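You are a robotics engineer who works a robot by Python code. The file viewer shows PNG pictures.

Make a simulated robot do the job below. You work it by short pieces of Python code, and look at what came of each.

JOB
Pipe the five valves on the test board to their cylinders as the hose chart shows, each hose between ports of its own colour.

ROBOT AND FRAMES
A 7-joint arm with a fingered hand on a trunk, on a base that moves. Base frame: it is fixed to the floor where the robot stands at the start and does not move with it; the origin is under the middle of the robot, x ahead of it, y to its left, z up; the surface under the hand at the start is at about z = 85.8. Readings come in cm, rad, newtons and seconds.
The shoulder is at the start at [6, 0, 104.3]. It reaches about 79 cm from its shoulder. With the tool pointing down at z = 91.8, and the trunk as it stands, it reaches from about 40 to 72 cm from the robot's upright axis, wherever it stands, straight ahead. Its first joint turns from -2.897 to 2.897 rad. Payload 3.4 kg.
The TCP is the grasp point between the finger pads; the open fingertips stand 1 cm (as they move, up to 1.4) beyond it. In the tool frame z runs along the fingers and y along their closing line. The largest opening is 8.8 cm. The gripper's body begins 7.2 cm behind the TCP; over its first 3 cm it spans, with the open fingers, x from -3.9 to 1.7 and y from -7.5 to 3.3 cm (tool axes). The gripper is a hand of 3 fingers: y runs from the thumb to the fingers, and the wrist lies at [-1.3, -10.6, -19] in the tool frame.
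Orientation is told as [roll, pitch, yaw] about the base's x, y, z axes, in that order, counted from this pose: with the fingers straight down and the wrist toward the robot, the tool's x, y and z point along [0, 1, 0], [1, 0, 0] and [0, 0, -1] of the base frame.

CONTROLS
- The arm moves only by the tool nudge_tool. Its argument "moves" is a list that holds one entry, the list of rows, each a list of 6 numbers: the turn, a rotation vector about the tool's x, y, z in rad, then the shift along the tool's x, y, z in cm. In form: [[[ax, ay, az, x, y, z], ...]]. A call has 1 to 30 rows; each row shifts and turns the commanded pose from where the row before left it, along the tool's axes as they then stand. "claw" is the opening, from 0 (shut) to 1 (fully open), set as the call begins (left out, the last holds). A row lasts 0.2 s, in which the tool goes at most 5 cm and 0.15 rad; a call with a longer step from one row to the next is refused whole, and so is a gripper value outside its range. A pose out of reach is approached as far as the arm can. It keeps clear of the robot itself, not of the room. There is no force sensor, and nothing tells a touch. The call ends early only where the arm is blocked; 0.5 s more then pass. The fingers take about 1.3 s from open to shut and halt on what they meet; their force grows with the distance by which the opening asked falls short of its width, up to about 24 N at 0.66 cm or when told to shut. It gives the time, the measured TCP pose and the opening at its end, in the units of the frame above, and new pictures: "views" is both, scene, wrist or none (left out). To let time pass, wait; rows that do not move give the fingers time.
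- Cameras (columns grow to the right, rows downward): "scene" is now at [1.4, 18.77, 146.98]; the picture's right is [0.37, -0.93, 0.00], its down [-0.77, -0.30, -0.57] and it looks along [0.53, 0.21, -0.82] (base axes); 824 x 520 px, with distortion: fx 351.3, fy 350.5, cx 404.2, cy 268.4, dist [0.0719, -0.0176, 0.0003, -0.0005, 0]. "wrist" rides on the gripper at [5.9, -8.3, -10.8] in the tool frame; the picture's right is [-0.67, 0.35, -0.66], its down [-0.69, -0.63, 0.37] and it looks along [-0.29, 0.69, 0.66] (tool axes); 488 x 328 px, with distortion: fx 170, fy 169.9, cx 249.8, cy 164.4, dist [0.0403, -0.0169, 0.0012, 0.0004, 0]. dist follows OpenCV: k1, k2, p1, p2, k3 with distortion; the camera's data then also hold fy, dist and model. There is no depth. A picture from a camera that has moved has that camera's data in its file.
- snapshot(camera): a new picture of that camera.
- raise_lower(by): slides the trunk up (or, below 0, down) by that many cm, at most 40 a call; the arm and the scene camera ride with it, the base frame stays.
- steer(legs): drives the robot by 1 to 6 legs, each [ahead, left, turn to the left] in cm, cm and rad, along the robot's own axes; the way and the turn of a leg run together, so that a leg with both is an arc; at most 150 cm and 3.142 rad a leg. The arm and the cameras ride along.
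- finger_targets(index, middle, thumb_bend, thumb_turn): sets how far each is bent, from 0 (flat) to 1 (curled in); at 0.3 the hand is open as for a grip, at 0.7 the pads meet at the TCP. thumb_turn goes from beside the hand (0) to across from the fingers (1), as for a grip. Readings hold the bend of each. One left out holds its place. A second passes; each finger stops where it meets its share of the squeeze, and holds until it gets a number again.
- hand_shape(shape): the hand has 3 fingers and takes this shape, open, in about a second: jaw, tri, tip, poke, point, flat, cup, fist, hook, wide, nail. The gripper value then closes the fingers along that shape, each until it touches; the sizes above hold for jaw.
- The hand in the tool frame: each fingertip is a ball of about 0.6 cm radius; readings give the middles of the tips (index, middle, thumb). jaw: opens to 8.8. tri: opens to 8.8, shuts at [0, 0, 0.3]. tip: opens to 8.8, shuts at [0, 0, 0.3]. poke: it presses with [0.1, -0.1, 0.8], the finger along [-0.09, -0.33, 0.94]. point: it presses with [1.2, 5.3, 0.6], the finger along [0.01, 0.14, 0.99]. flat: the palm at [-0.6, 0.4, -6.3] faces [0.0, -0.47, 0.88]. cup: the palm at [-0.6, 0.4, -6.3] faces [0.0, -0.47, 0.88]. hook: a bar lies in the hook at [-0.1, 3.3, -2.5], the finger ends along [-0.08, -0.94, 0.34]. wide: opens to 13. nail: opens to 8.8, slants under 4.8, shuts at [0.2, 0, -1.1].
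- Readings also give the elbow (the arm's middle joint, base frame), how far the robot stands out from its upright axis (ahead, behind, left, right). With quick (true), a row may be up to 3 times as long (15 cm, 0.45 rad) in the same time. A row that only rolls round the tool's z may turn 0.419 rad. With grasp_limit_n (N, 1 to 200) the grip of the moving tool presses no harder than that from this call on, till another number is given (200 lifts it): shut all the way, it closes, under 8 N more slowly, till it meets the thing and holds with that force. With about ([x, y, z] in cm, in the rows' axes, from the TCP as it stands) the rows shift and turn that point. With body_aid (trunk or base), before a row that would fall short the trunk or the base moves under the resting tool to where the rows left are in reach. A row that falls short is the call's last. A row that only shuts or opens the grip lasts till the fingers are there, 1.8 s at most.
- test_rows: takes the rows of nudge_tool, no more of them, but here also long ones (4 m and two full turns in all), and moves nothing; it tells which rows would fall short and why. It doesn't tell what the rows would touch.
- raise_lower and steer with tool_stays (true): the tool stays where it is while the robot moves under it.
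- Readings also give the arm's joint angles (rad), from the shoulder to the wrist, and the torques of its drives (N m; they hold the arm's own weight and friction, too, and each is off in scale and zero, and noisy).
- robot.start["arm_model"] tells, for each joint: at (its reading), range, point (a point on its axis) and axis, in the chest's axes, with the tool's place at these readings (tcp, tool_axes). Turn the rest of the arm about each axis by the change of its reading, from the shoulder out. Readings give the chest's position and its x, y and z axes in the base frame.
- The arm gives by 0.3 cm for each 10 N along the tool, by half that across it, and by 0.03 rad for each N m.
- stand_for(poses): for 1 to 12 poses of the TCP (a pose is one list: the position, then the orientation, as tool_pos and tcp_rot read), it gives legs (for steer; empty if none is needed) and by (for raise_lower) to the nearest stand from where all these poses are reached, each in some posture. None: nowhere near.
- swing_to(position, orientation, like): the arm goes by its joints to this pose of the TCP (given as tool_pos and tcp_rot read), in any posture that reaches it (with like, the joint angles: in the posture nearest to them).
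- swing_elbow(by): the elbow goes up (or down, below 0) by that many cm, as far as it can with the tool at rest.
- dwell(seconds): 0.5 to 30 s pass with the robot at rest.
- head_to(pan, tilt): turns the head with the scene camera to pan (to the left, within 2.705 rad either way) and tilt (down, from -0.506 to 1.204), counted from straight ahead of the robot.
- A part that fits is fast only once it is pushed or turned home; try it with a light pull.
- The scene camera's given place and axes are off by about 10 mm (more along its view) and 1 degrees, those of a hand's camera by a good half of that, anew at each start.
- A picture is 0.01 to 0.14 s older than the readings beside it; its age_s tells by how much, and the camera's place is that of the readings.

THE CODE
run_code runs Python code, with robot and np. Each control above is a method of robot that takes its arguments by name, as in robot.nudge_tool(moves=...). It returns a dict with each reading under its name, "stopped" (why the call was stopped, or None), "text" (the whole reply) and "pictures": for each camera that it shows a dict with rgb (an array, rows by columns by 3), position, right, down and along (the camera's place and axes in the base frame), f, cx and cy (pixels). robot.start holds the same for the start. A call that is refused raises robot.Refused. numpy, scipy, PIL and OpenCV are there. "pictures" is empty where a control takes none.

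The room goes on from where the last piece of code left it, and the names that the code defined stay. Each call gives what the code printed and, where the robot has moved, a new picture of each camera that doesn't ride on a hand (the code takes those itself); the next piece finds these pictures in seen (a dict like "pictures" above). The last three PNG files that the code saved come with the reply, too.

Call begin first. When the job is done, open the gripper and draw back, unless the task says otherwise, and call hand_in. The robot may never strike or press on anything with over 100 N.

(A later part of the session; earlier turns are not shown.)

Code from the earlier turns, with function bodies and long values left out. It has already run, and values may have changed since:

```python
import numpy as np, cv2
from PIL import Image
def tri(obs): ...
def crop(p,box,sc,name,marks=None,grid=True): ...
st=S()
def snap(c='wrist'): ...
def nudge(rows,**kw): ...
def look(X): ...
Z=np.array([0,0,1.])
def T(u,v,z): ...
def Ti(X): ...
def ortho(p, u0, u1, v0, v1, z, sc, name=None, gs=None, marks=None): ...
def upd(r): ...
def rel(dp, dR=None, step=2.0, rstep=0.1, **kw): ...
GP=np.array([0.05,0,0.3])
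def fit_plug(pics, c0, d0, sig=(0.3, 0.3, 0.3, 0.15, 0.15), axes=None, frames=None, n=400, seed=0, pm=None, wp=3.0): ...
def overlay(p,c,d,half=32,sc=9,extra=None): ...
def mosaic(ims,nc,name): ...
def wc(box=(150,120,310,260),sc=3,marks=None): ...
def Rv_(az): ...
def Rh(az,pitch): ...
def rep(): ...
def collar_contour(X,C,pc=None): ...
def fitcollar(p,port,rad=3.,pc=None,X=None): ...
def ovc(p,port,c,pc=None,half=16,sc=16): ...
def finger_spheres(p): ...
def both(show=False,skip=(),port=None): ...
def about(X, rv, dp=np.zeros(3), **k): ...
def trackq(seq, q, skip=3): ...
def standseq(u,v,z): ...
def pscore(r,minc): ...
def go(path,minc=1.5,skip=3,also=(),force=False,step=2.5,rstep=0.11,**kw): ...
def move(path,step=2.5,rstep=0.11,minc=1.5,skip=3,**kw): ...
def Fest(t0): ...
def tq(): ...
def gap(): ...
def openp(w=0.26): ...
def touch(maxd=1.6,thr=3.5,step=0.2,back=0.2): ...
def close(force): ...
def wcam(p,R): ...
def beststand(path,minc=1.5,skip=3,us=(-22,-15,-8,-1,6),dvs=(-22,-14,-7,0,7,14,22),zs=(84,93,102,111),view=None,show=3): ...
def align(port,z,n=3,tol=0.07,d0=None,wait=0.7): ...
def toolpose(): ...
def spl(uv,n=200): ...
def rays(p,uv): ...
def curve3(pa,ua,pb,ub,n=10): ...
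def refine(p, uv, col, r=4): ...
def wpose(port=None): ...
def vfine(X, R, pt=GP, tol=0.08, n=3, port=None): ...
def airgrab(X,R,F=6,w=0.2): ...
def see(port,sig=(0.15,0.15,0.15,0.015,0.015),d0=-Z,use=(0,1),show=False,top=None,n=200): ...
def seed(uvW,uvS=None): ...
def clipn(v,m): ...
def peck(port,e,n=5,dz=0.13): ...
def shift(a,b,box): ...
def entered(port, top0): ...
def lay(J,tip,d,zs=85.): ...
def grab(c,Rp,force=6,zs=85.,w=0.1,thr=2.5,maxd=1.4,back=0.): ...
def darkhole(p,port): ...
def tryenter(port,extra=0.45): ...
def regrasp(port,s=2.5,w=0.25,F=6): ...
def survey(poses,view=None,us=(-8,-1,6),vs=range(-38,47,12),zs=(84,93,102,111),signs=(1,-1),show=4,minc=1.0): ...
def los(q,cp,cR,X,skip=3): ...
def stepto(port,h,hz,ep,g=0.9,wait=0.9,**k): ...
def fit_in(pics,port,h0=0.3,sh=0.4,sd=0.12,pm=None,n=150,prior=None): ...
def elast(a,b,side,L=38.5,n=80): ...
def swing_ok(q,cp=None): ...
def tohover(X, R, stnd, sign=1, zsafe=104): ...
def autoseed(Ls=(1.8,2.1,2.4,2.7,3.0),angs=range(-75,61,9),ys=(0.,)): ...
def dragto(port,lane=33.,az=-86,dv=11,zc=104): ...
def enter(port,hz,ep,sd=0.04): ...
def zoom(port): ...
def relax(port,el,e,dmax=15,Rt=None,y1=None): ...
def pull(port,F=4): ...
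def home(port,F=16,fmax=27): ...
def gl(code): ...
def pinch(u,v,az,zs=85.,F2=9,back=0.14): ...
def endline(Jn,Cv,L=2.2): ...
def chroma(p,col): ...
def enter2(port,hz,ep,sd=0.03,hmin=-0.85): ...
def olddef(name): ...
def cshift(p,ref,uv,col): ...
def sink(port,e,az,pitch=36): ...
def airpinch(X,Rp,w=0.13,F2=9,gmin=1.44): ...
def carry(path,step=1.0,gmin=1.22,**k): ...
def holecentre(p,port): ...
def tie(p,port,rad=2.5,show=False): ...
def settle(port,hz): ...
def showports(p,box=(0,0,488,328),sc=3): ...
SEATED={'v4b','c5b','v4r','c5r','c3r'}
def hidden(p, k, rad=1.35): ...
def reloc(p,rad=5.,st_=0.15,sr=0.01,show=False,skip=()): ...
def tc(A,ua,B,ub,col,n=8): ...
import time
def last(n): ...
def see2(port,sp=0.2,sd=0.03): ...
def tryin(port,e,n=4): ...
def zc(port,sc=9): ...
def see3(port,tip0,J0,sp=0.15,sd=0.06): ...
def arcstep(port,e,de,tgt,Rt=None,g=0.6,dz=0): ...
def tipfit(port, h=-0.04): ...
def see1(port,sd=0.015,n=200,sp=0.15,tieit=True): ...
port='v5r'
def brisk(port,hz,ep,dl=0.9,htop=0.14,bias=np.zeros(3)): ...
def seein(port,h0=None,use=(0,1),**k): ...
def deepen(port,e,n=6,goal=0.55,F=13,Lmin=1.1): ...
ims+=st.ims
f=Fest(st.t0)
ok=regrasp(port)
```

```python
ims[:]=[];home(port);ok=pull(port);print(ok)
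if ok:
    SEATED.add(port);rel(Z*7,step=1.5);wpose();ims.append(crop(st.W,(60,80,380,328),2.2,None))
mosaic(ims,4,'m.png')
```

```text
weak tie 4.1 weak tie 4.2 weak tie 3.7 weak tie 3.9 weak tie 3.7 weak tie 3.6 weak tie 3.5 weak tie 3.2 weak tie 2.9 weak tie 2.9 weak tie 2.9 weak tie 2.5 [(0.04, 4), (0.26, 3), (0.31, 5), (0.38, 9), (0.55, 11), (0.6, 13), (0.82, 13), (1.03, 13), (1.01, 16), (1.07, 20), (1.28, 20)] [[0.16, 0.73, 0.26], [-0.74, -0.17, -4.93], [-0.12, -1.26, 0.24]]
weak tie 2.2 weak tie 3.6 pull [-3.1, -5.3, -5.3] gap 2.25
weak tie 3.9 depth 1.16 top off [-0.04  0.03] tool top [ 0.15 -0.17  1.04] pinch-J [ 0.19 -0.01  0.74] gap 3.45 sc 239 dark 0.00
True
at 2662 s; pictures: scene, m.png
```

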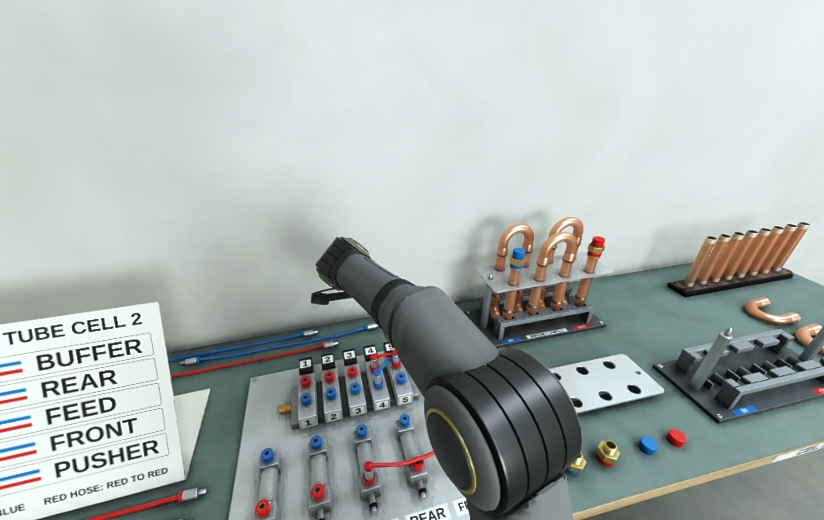

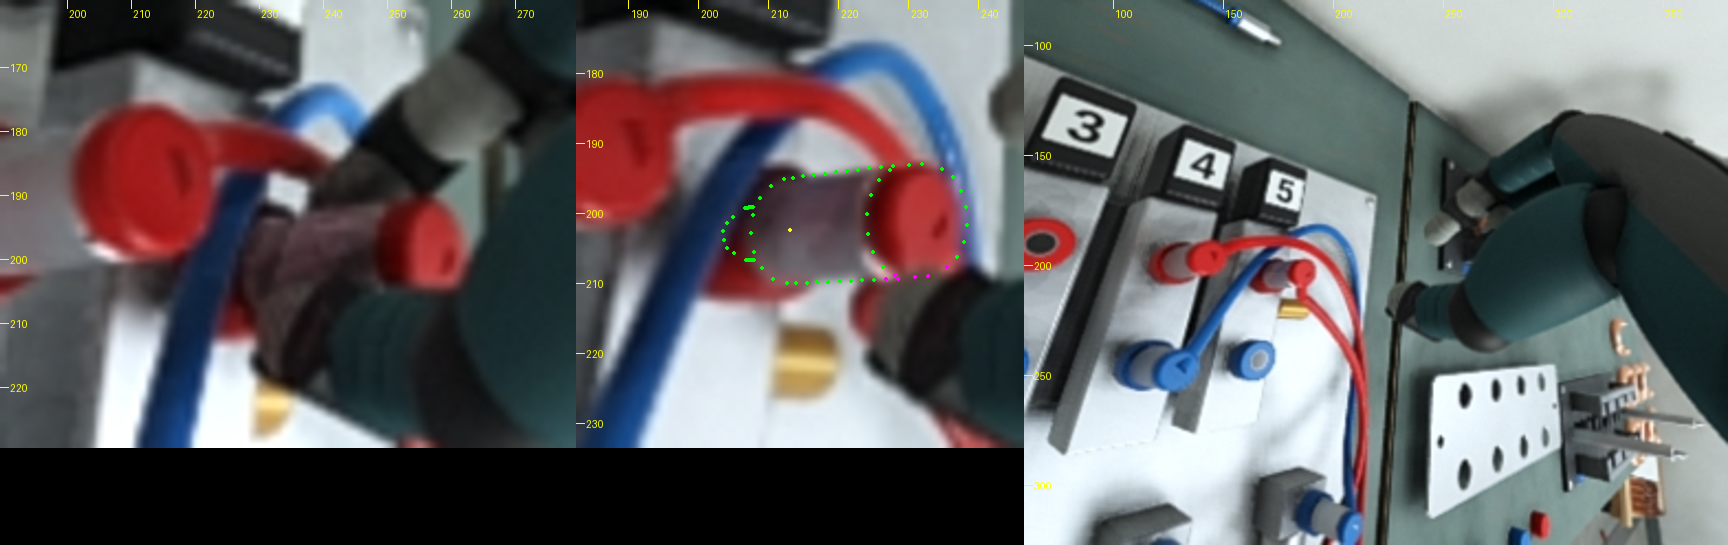

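```python
move([(st.p+Z*4,st.R)]);
o=survey([(T(39.5,11.3,92),Rv_(-92)),(T(39.5,11.3,85.9),Rv_(-92))],us=(-1,6),vs=range(14,47,6),zs=(93,98,104,111),signs=(1,),show=6)
print(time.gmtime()[3:5])
```

```text
1.99 (6, 44, 111) 1 0.35 1.42 (2.2, 'chart', 8) [ 0.7   0.99  0.01  1.28 -0.39  1.42  2.65] 
    1.98 (6, 44, 104) 1 0.34 1.54 (2.2, 'chart', 8) [ 0.7   0.84  0.01  1.31 -0.38  1.54  2.6 ] 
    1.83 (6, 38, 104) 1 0.29 1.47 (2.2, 'chart', 8) [ 0.6   0.71  0.    1.53 -0.33  1.47  2.71] 
    1.72 (-1, 44, 111) 1 0.26 1.67 (2.2, 'chart', 8) [ 0.62  1.26  0.01  0.77 -0.35  1.67  2.63] 
    1.71 (6, 38, 98) 1 0.25 1.61 (2.2, 'chart', 8) [ 0.6   0.6   0.    1.5  -0.33  1.61  2.67] 
    1.69 (-1, 38, 111) 1 0.25 1.54 (2.2, 'chart', 8) [ 0.53  1.09  0.01  1.1  -0.29  1.54  2.76] 
(5, 34)
at 2663 s; pictures: scene
```

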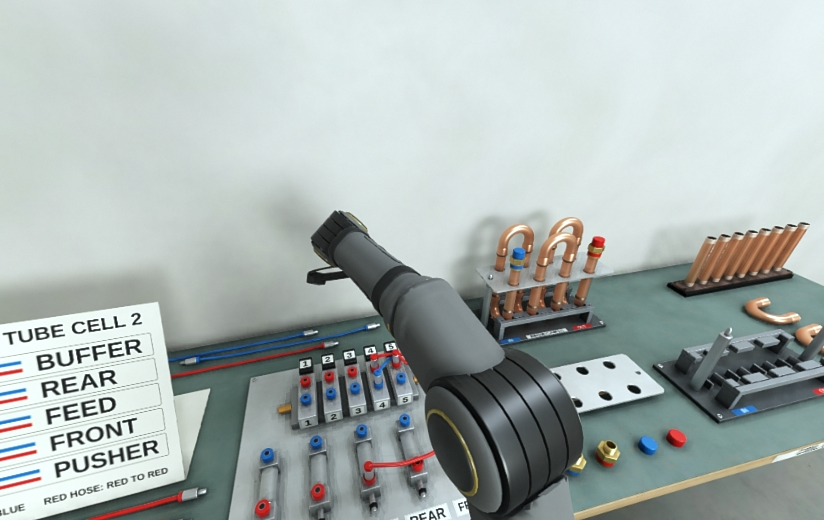

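```python
tohover(T(39.5,11.3,91.5),Rv_(-92),(6,38,104));wpose();print(list(st.W.get('m',[])))
ortho(st.W,34,47,2,17,85.65,55,'a.png');look(T(42,10,86));Image.fromarray(snap('scene')['rgb']).save('b.png')
```

```text
base [ 5.843 38.72   0.01 ]
Traceback (most recent call last):
  File "code363", line 1, in <module>
    tohover(T(39.5,11.3,91.5),Rv_(-92),(6,38,104));wpose();print(list(st.W.get('m',[])))
    ~~~~~~~^^^^^^^^^^^^^^^^^^^^^^^^^^^^^^^^^^^^^^^
  File "code240", line 22, in tohover
    if not swing_ok(q): raise RuntimeError('swing not ok %s %s'%(swing_check(q)[0],swing_check(q)[1].round(0)))
                        ^^^^^^^^^^^^^^^^^^^^^^^^^^^^^^^^^^^^^^^^^^^^^^^^^^^^^^^^^^^^^^^^^^^^^^^^^^^^^^^^^^^^^^^
RuntimeError: swing not ok (2.4, 'chart', 0) [[ 60.  41. 118.]
 [ 60.  38. 116.]
 [ 59.  35. 114.]
 [ 58.  32. 112.]
 [ 57.  29. 110.]
 [ 56.  27. 109.]
 [ 54.  24. 107.]
 [ 53.  22. 105.]
 [ 50.  19. 104.]
 [ 48.  17. 102.]
 [ 45.  15. 101.]
 [ 43.  14. 100.]
 [ 40.  12.  99.]]
at 2669 s; pictures: scene
```

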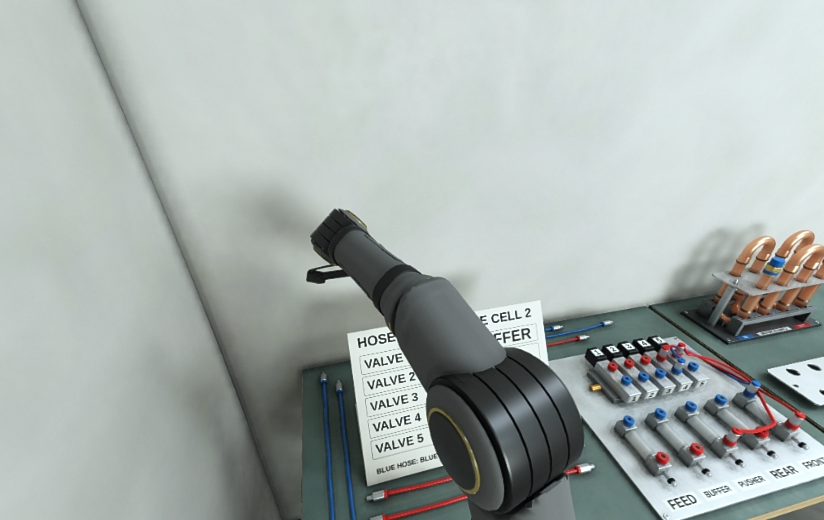

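```python
print(Ti(st.p));move([(T(46,36,121),st.R)],minc=1)
tohover(T(39.5,11.3,91.5),Rv_(-92),(6,38,104));wpose();print(list(st.W.get('m',[])))
ortho(st.W,34,47,2,17,85.65,55,'a.png');look(T(42,10,86));Image.fromarray(snap('scene')['rgb']).save('b.png')
```

```text
[ 60.361  40.944 117.93 ]
swung [ 0.54  0.6  -0.08  1.51 -0.29  1.58  2.64] dq 0.08 (7.5, 'chart', 9)
base [ 6.519 37.834  0.007]
at [39.6 11.3 91.4] [ 0.55  0.6  -0.08  1.52 -0.29  1.59  2.64]
['c1r']
at 2678 s; pictures: scene, a.png, b.png
```

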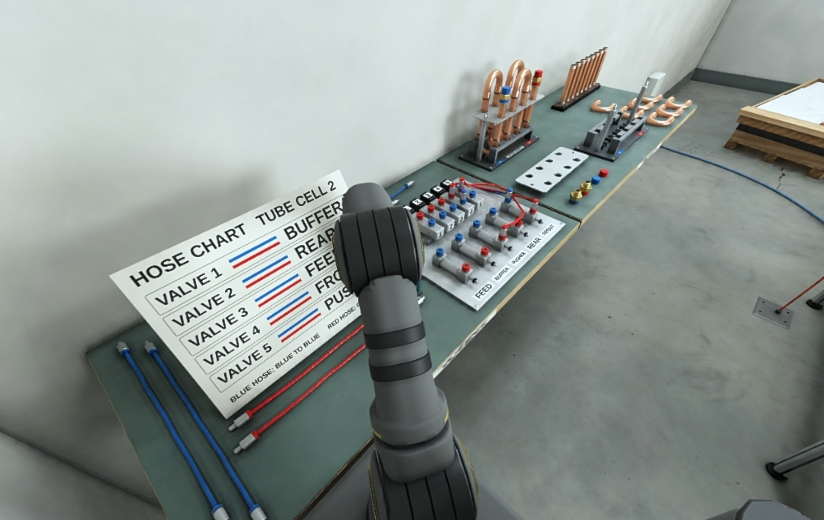

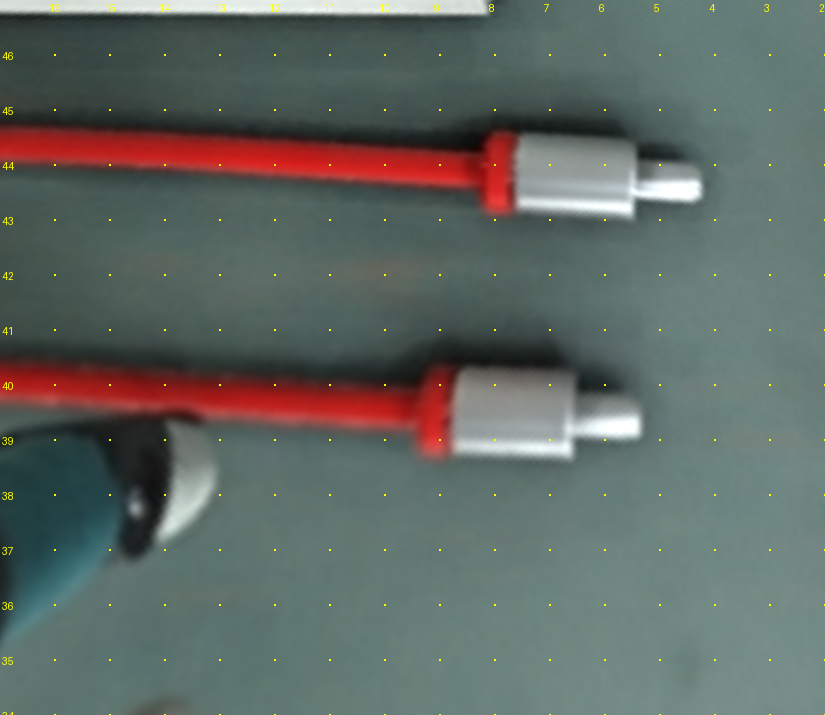

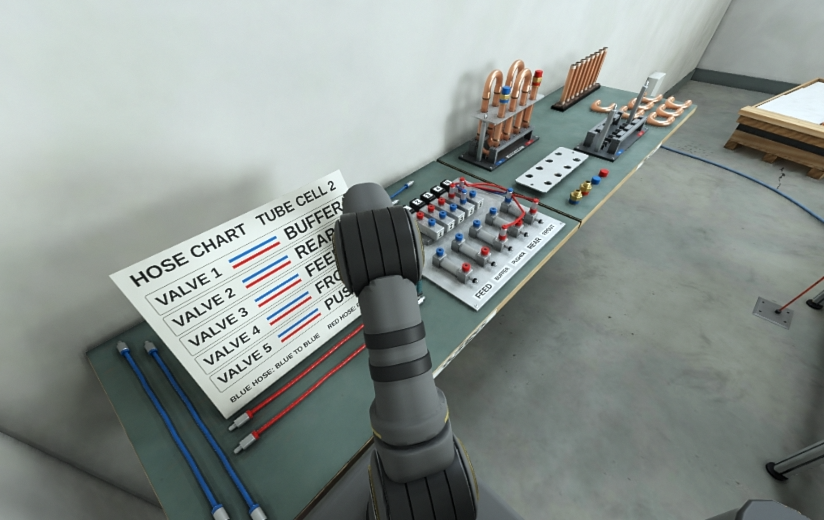

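```python
ok=pinch(39.62,11.6,-94,zs=85,back=0.08);print(ok)
```

```text
touch at z 85.66 F 3.7
err [-0.04 -0.02 -0.06] open 2.04
gap 1.52 [[0.32, 0.7, 0.52], [-0.74, -0.27, -4.89], [0.19, -0.82, 0.41]]
1.52 1.52 1.33
True
at 2694 s; pictures: scene, m.png
```

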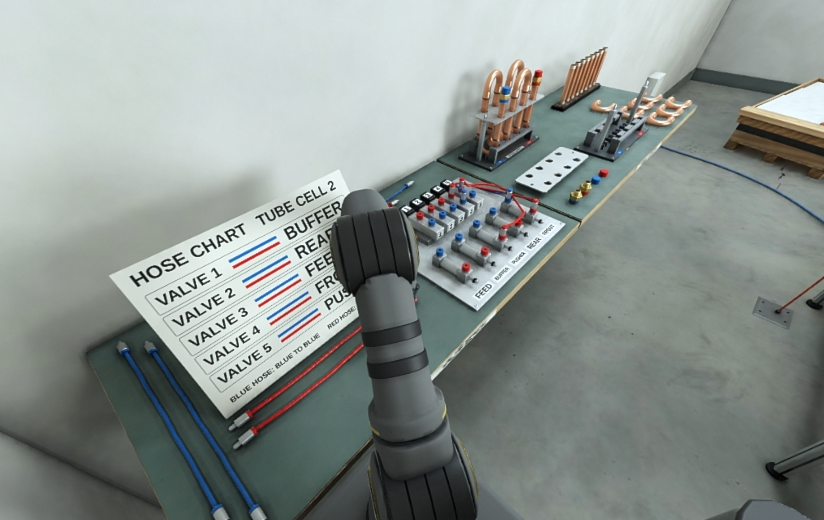

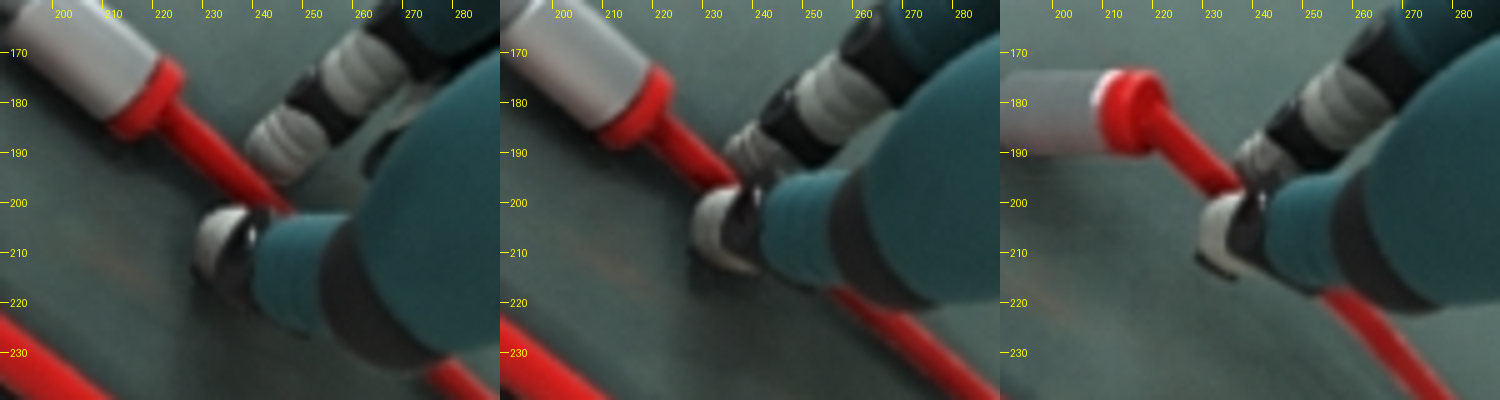

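```python
port='c1r';st.mono=True;st.held=True;st.notie=False;st.Lp=None
hz,ep=dragto(port,37.5,-92,24);print(st.q.round(2),st.r['fingertips'],holecentre(st.W,port))
```

```text
1.33
base [ 5.67  32.082  0.012]
base [ 6.144 19.924  0.01 ]
1.33
seed [2.22 0.08 0.86] sc 5.5 L 2.24
h 0.94 plane err [-0.48  0.5 ] d [ 0.03 -0.04] sc 5.3 top [ 2.24 -0.    0.68] yfree 0.11
[ 0.65  0.49 -0.07  1.52 -0.16  1.81  2.38] [[0.12, 0.56, 0.34], [-0.74, -0.27, -4.89], [0.01, -0.77, 0.34]] (array([0.026, 0.308]), np.float64(0.20437273383140564))
at 2711 s; pictures: scene, m.png
```

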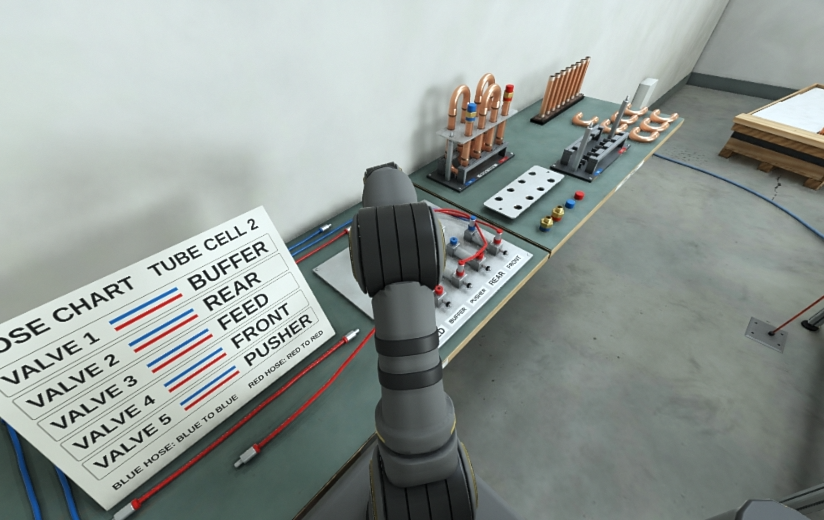

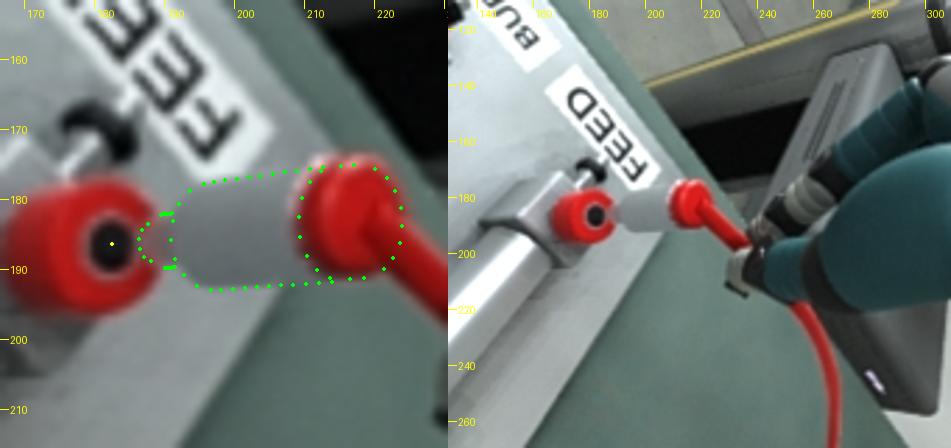

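```python
st.y0=-0.15;hz,ep=see1(port,sd=0.03);hz,ep=stepto(port,1.1,hz,ep,g=1.0,wait=1.0,sd=0.03);hz,sh=enter2(port,hz,ep,hmin=-0.9)
```

```text
h 1.19 plane err [-0.48  0.49] d [ 0.03 -0.05] sc 5.5 top [ 2.27 -0.15  0.4 ] yfree 0.07
h 1.18 plane err [-0.07 -0.03] d [ 0.01 -0.03] sc 6.2 top [ 2.3  -0.15  0.43] yfree -0.10
h 0.71 plane err [0.01 0.05] d [ 0.01 -0.03] sc 6.0 top [ 2.3  -0.15  0.47] yfree -0.10
h 0.60 plane err [ 0.11 -0.14] d [ 0.03 -0.06] sc 6.1 top [ 2.27 -0.15  0.47] yfree -0.04
(0.59, [0.08, -0.1], [0.0, 0.0])
(0.45, [0.02, -0.05], [0.2, -0.2])
(0.37, [-0.14, 0.04], [0.3, -0.3])
(0.31, [-0.0, 0.02], [0.2, -0.2])
(0.05, [0.06, -0.07], [0.3, -0.3])
(-0.09, [0.0, 0.01], [0.3, -0.3])
(-0.25, [0.07, -0.06], [1.2, -0.3])
dark 0.00
at 2730 s; pictures: scene, m.png
```

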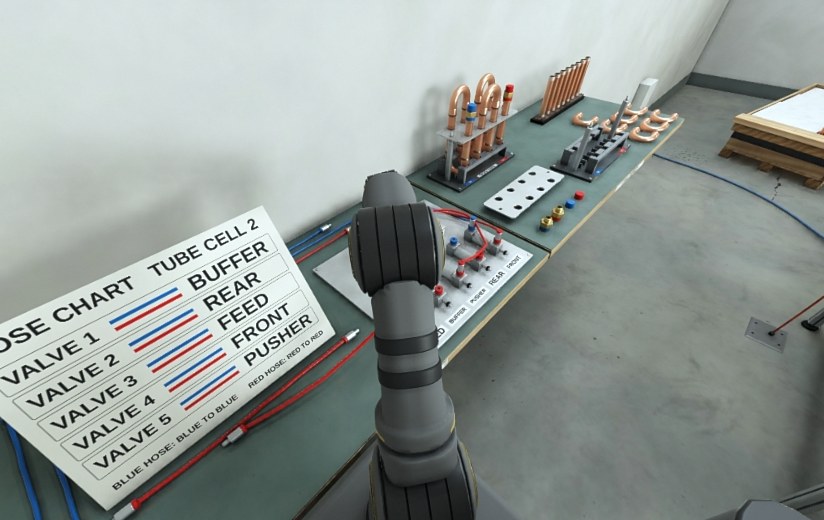

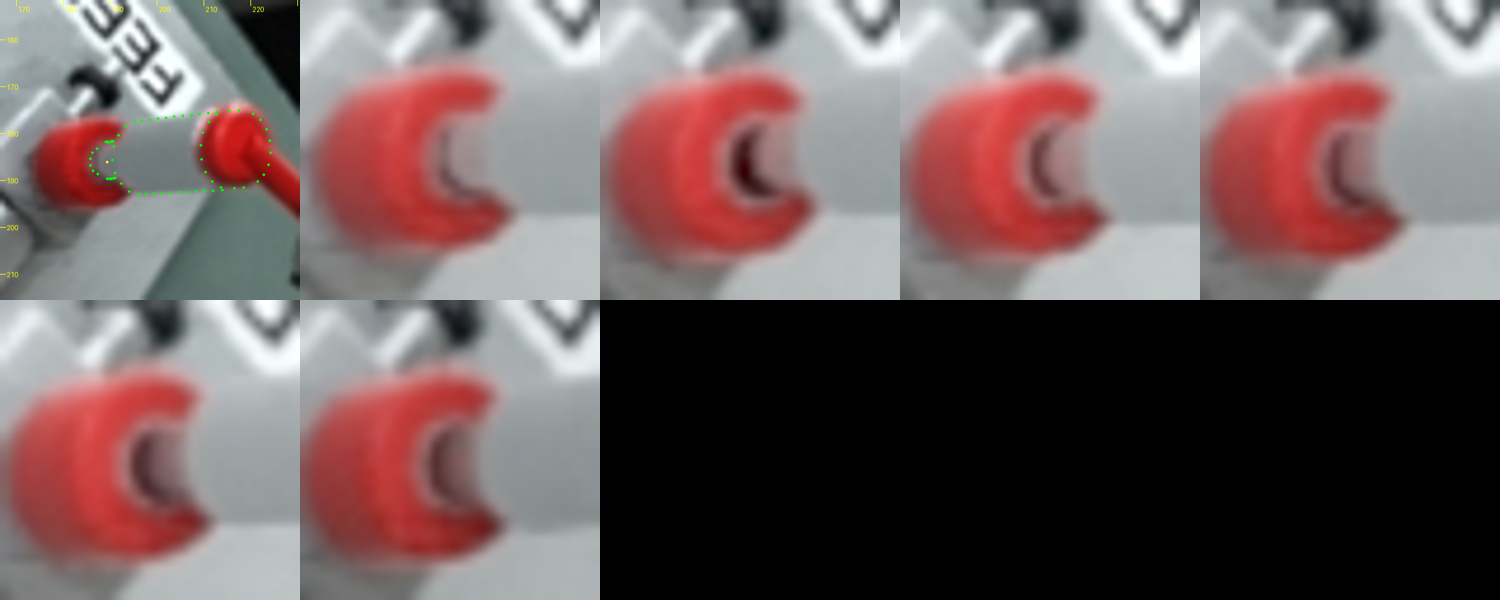

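```python
src=olddef('relax')[-1][1].replace("if st.sc<0.7*sc0 or np.linalg.norm(e)>0.7:","if st.sc<0.7*sc0 or np.linalg.norm(e)>0.7 or gap()<1.0:");exec(src)
e=settle(port,hz);ok=sink(port,e,-92);print(ok)
```

```text
depth 0.24 top off [-0.16  0.2 ] tool top [ 2.23 -0.05  0.25] pinch-J [0.03 2.09 0.62] gap 1.33 sc 240 dark 0.00
y0 -0.08
depth 0.30 top off [-0.    0.27] tool top [ 1.97 -0.1  -0.25] pinch-J [-0.02  1.99  0.2 ] gap 1.33 sc 243 dark 0.00
depth 0.40 top off [0.05 0.29] tool top [ 1.58 -0.16 -0.6 ] pinch-J [-0.09  1.77 -0.19] gap 1.33 sc 228 dark 0.00
depth 0.44 top off [0.05 0.22] tool top [ 1.15 -0.18 -0.93] pinch-J [-0.14  1.55 -0.58] gap 1.35 sc 212 dark 0.00
depth 0.32 top off [-0.07 -0.09] tool top [ 0.8  -0.06 -1.41] pinch-J [-0.    1.54 -1.06] gap 1.12 sc 217 dark 0.00
depth 0.38 top off [-0.06 -0.33] tool top [ 0.6  -0.12 -1.53] pinch-J [-0.06  1.52 -1.17] gap 1.10 sc 220 dark 0.00
depth 0.44 top off [-0.08 -0.35] tool top [ 0.46 -0.02 -1.66] pinch-J [ 0.01  1.48 -1.35] gap 0.95 sc 225 dark 0.00
STOP
F [-1.4  1.2 -1.3] depth 0.56 top off [ 0.01 -0.78] tool top [ 0.7  -0.05 -2.17] pinch-J [ 0.01  1.98 -1.61] gap 0.03 sc 239 dark 0.00
depth 0.82 top off [ 0.28 -0.26] tool top [ 0.39 -0.32 -1.69] pinch-J [-0.27  1.46 -1.41] gap 3.46 sc 135 dark 0.56
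err [-0.01  0.   -0.04]
gap 0.76 [[0.16, 0.14, 0.29], [-0.71, -0.31, -4.7], [-0.06, -0.62, 0.36]]
False
at 2751 s; pictures: scene, m.png
```

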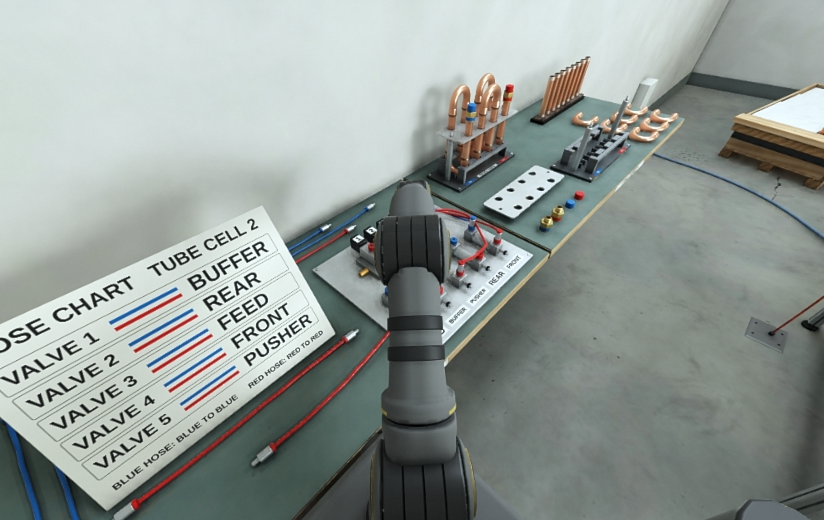

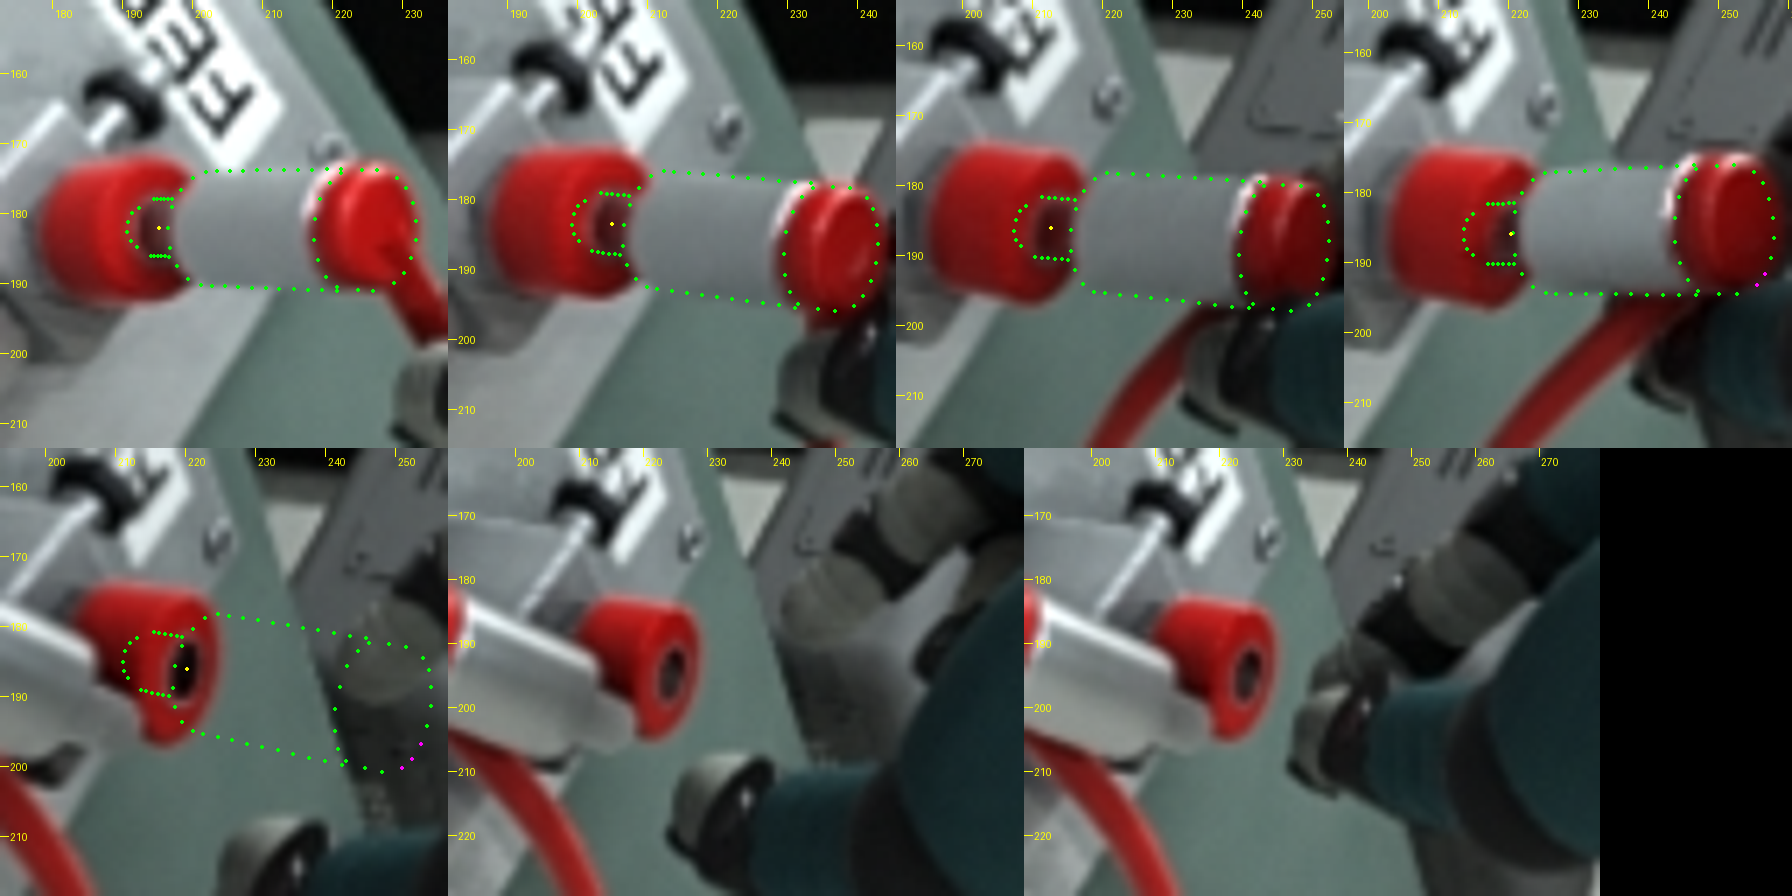

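```python
nudge([[0]*6]*3,claw=0.2,grasp_limit_n=200);upd(robot.dwell(seconds=0.6));print(gap())
rel(Z*3,step=1);move([(T(38,-2,96),Rv_(-92))],minc=-1);wpose();A=st.W;print(list(A.get('m',[])))
move([(T(34,-1,96),Rv_(-92))],minc=-1);wpose();B=st.W;print(list(B.get('m',[])))
mosaic([crop(A,(60,80,380,328),3,None),crop(B,(60,80,380,328),3,None)],2,'m.png')
```

```text
3.0
['c1b', 'c2b', 'c1r', 'c2r']
['c1b', 'c1r', 'c2r']
at 2758 s; pictures: scene, m.png
```

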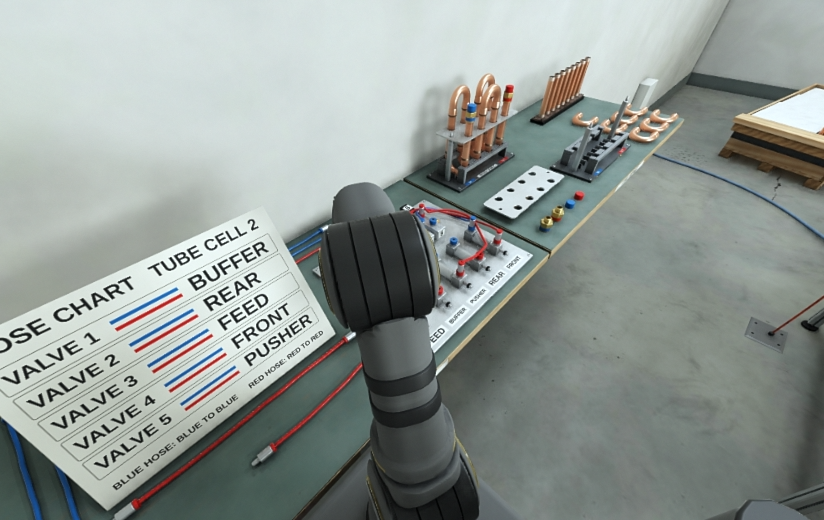

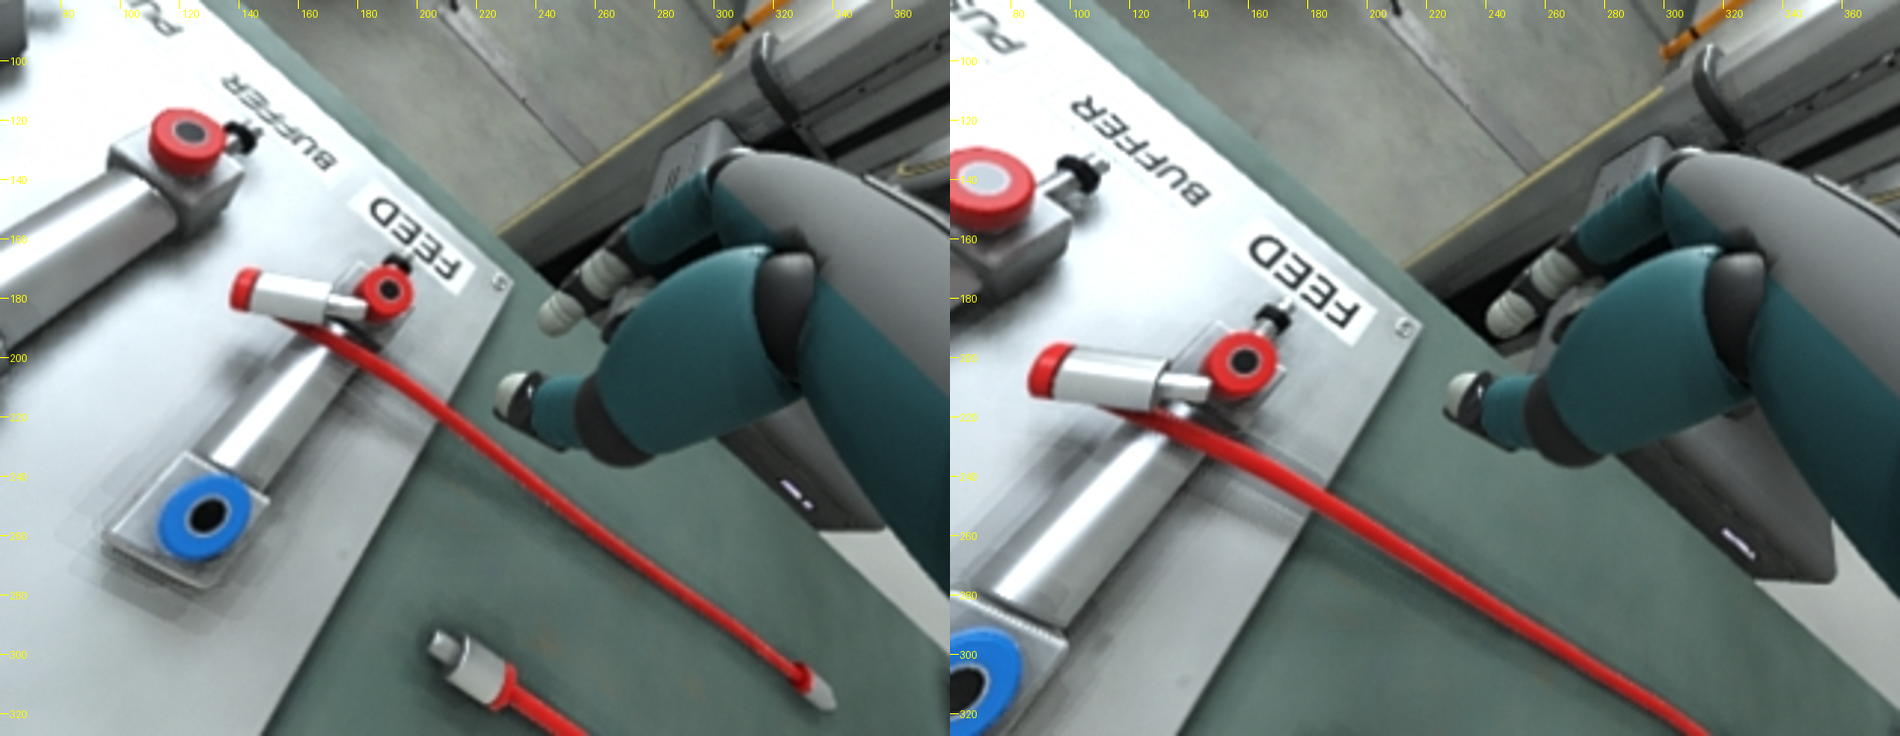

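```python
Jn,res=tri([(A,(141,177)),(B,(92,204.5))]);print('J',Ti(Jn).round(2),res);print('tip',Ti(tri([(A,(182,183.5)),(B,(147,210.5))])[0]).round(2))
uA=[(160,189),(180,199),(200,211),(220,225),(240,241),(270,265)]
uB=[(115,218.5),(140,225),(170,239),(200,255),(230,274),(270,298),(300,316)]
Cv=tc(A,uA,B,uB,'r',10)
```

```text
J [38.68 -9.21 89.22] [array([-0., -0.]), array([0., 0.])]
tip [37.18 -5.95 90.13]
[[38.55 -7.16 88.97  0.01]
 [38.18 -5.75 88.88  0.  ]
 [37.87 -4.14 88.61  0.  ]
 [37.62 -2.32 88.18  0.01]
 [37.39 -0.24 87.61  0.02]
 [37.22  2.   87.07  0.  ]
 [37.06  4.49 86.51  0.01]
 [36.89  7.2  85.96  0.02]
 [36.69 10.18 85.43  0.01]
 [36.52 13.29 85.11  0.01]]
at 2758 s; pictures: none, as the robot has not moved
```

```python
X=T(37.5,-1.3,87.78);ok=airpinch(X,Rv_(-84),gmin=1.38,F2=8);print(ok)
if ok:
    P=Ti(st.p);carry([(T(38.5,-1.6,92),Rv_(-86)),(T(39.9,-4.0,92),Rv_(-88))],minc=-3);ims.append(wc((120,120,320,280),2.5))
    carry([(T(39.9,-4.0,90.3),Rv_(-88)),(T(39.9,-2.1,88.3),Rv_(-88))],step=0.5,minc=-3);ims.append(wc((120,120,320,280),2.5));mosaic(ims,3,'m.png')
```

```text
[-0.01  0.04 -0.01] ['c1b', 'c1r', 'c2r']
gap 1.32 [[0.07, 0.62, 0.35], [-0.71, -0.33, -4.81], [0.03, -0.7, 0.37]]
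False
at 2765 s; pictures: scene, m.png
```

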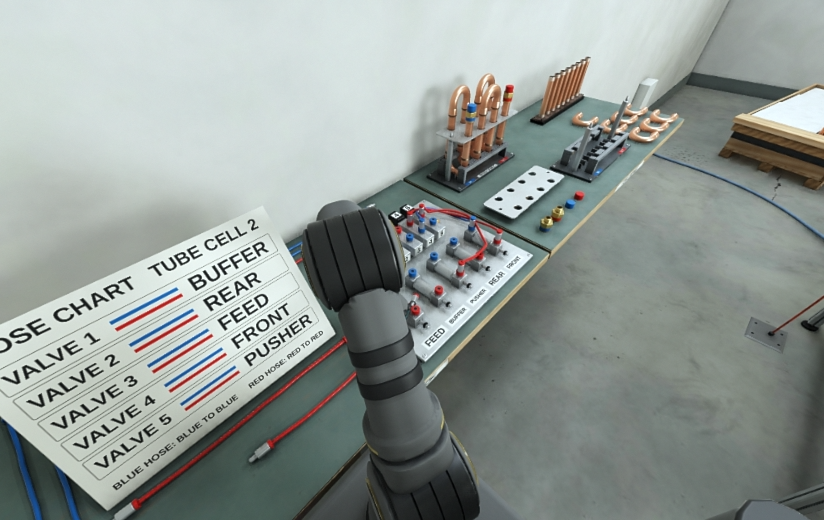

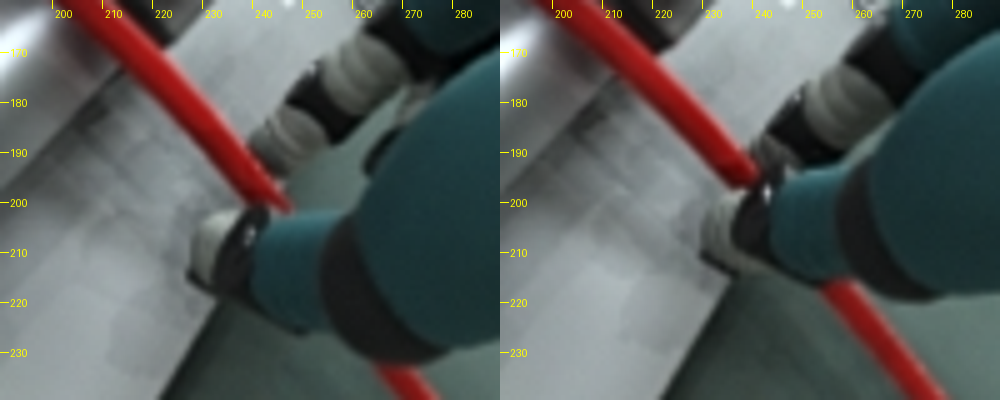

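```python
ims[:]=[]
ok=carry([(T(37.7,-1.3,89.5),Rv_(-85)),(T(38.5,-1.6,92),Rv_(-86)),(T(39.9,-4.0,92),Rv_(-88))],minc=-3,gmin=1.15);ims.append(wc((100,100,320,280),2.8))
if ok: carry([(T(39.9,-4.0,90.3),Rv_(-88)),(T(39.9,-2.1,88.3),Rv_(-88))],step=0.5,minc=-3,gmin=1.15);ims.append(wc((100,100,320,280),2.8))
mosaic(ims,3,'m.png')
```

```text
1.32 1.32 1.32 
1.32 1.32
at 2773 s; pictures: scene, m.png
```

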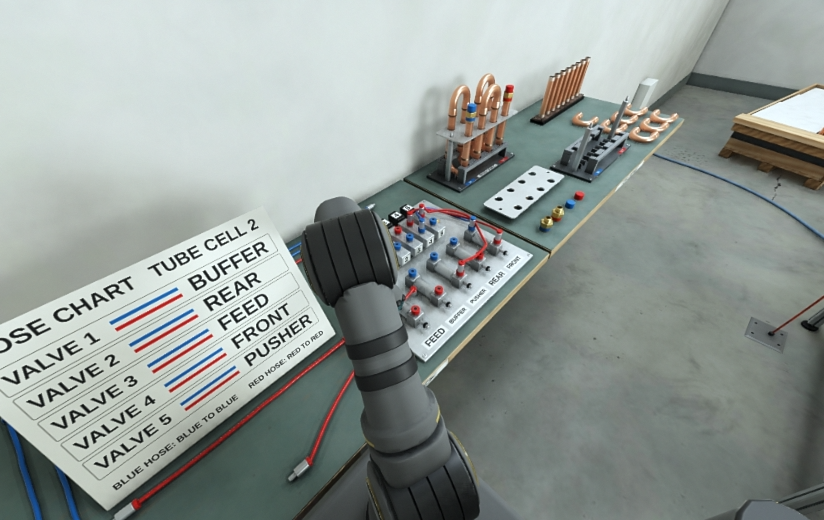

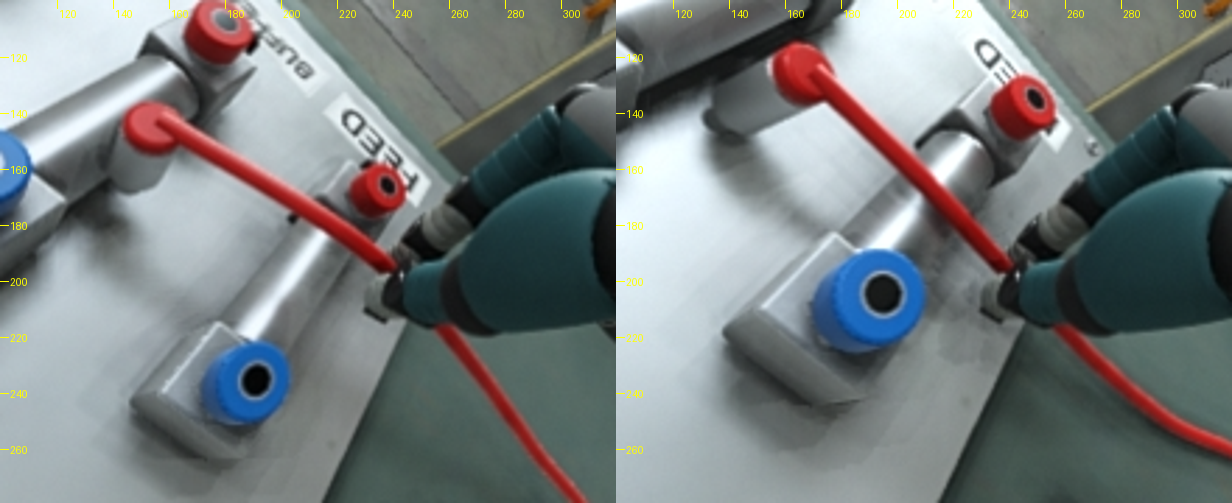

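```python
openp(0.2);rel(Z*3,step=1);move([(T(39,-6.5,95),Rv_(-90))],minc=-1);wpose();A=st.W;print(list(A.get('m',[])))
move([(T(35.5,-6.5,94),Rv_(-90))],minc=-1);wpose();B=st.W;print(list(B.get('m',[])))
mosaic([crop(A,(60,80,380,328),3,None),crop(B,(60,80,380,328),3,None)],2,'m.png')
```

```text
['c1b', 'c2b', 'c1r', 'c2r', 'c4r']
['c2b', 'c2r', 'c1r']
at 2778 s; pictures: scene, m.png
```

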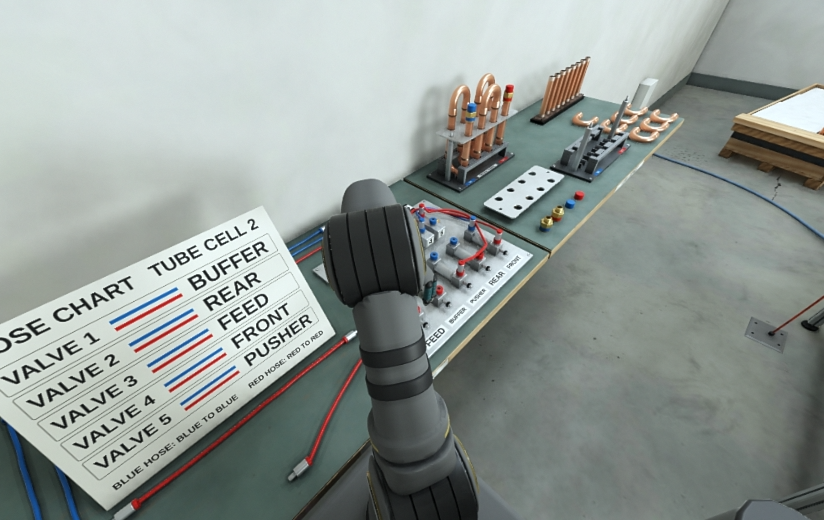

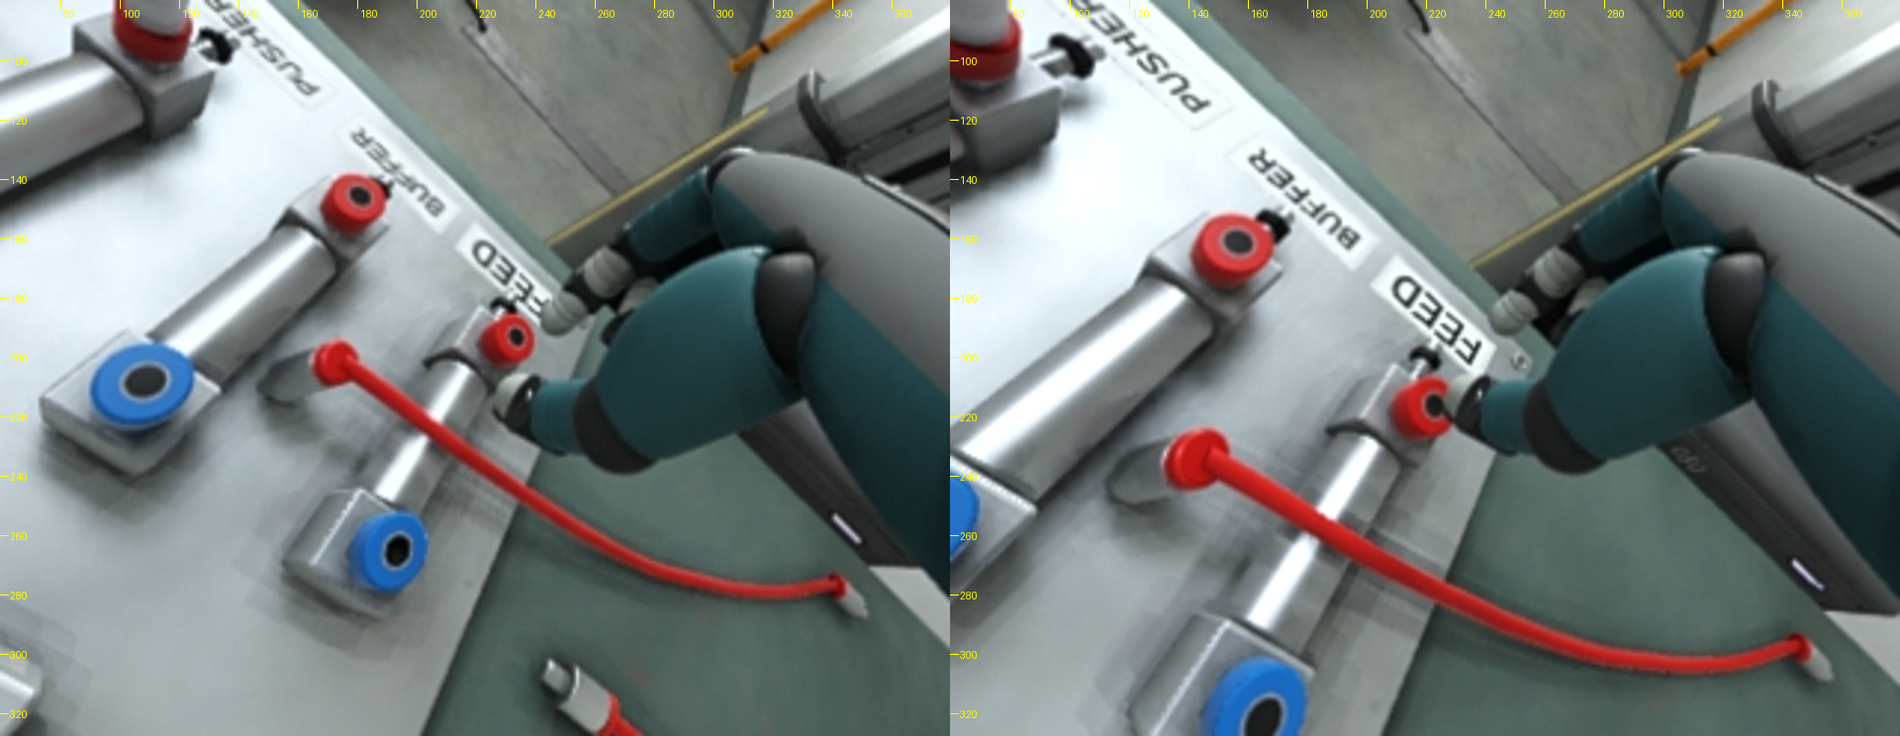

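```python
Jn,res=tri([(A,(172,201.5)),(B,(143,234.5))]);print('cap',Ti(Jn).round(2),res)
c,d,sc=fit_plug([A,B],Jn-Z*1.35,-Z,(0.3,0.3,0.3,0.12,0.12),n=500,wp=0.5);print('tip',Ti(c+2.3*d).round(2),'d',Ti(d).round(2),sc)
ims[:]=[overlay(A,c,d,28,8),overlay(B,c,d,28,8)]
def bodypinch(c,d,Rp,s=2.55,F=6,w=0.24):
    X=c+(2.3-s)*d;up=-Rp[:,2];openp(w);move([(X+up*3.2-Rp@GP,Rp)],minc=-3,step=1.2);vfine(X+up*2.2,Rp,n=2,tol=0.15);e=vfine(X,Rp,tol=0.07);print('err',(st.tR.T@e).round(2),list(st.W.get('m',[])))
    ims.append(wc((190,160,280,230),6.4));g=close(F);print('gap %.2f'%g,st.r['fingertips']);ims.append(wc((190,160,280,230),6.4));return g>1.8
if sc>5: print(bodypinch(c,d,Rh(-90,8)))
mosaic(ims,4,'m.png')
```

```text
cap [ 40.72 -10.33  89.33] [array([0.4, 0.3]), array([-0.6, -0.3])]
tip [ 39.84 -10.09  85.64] d [-0.23  0.04 -0.97] 6.40553824303187
err [0.04 0.03 0.01] ['c1b', 'c2b', 'c3b', 'c2r']
gap 0.88 [[0.2, 0.23, 0.38], [-0.78, -0.35, -4.62], [0.02, -0.65, 0.36]]
False
at 2788 s; pictures: scene, m.png
```

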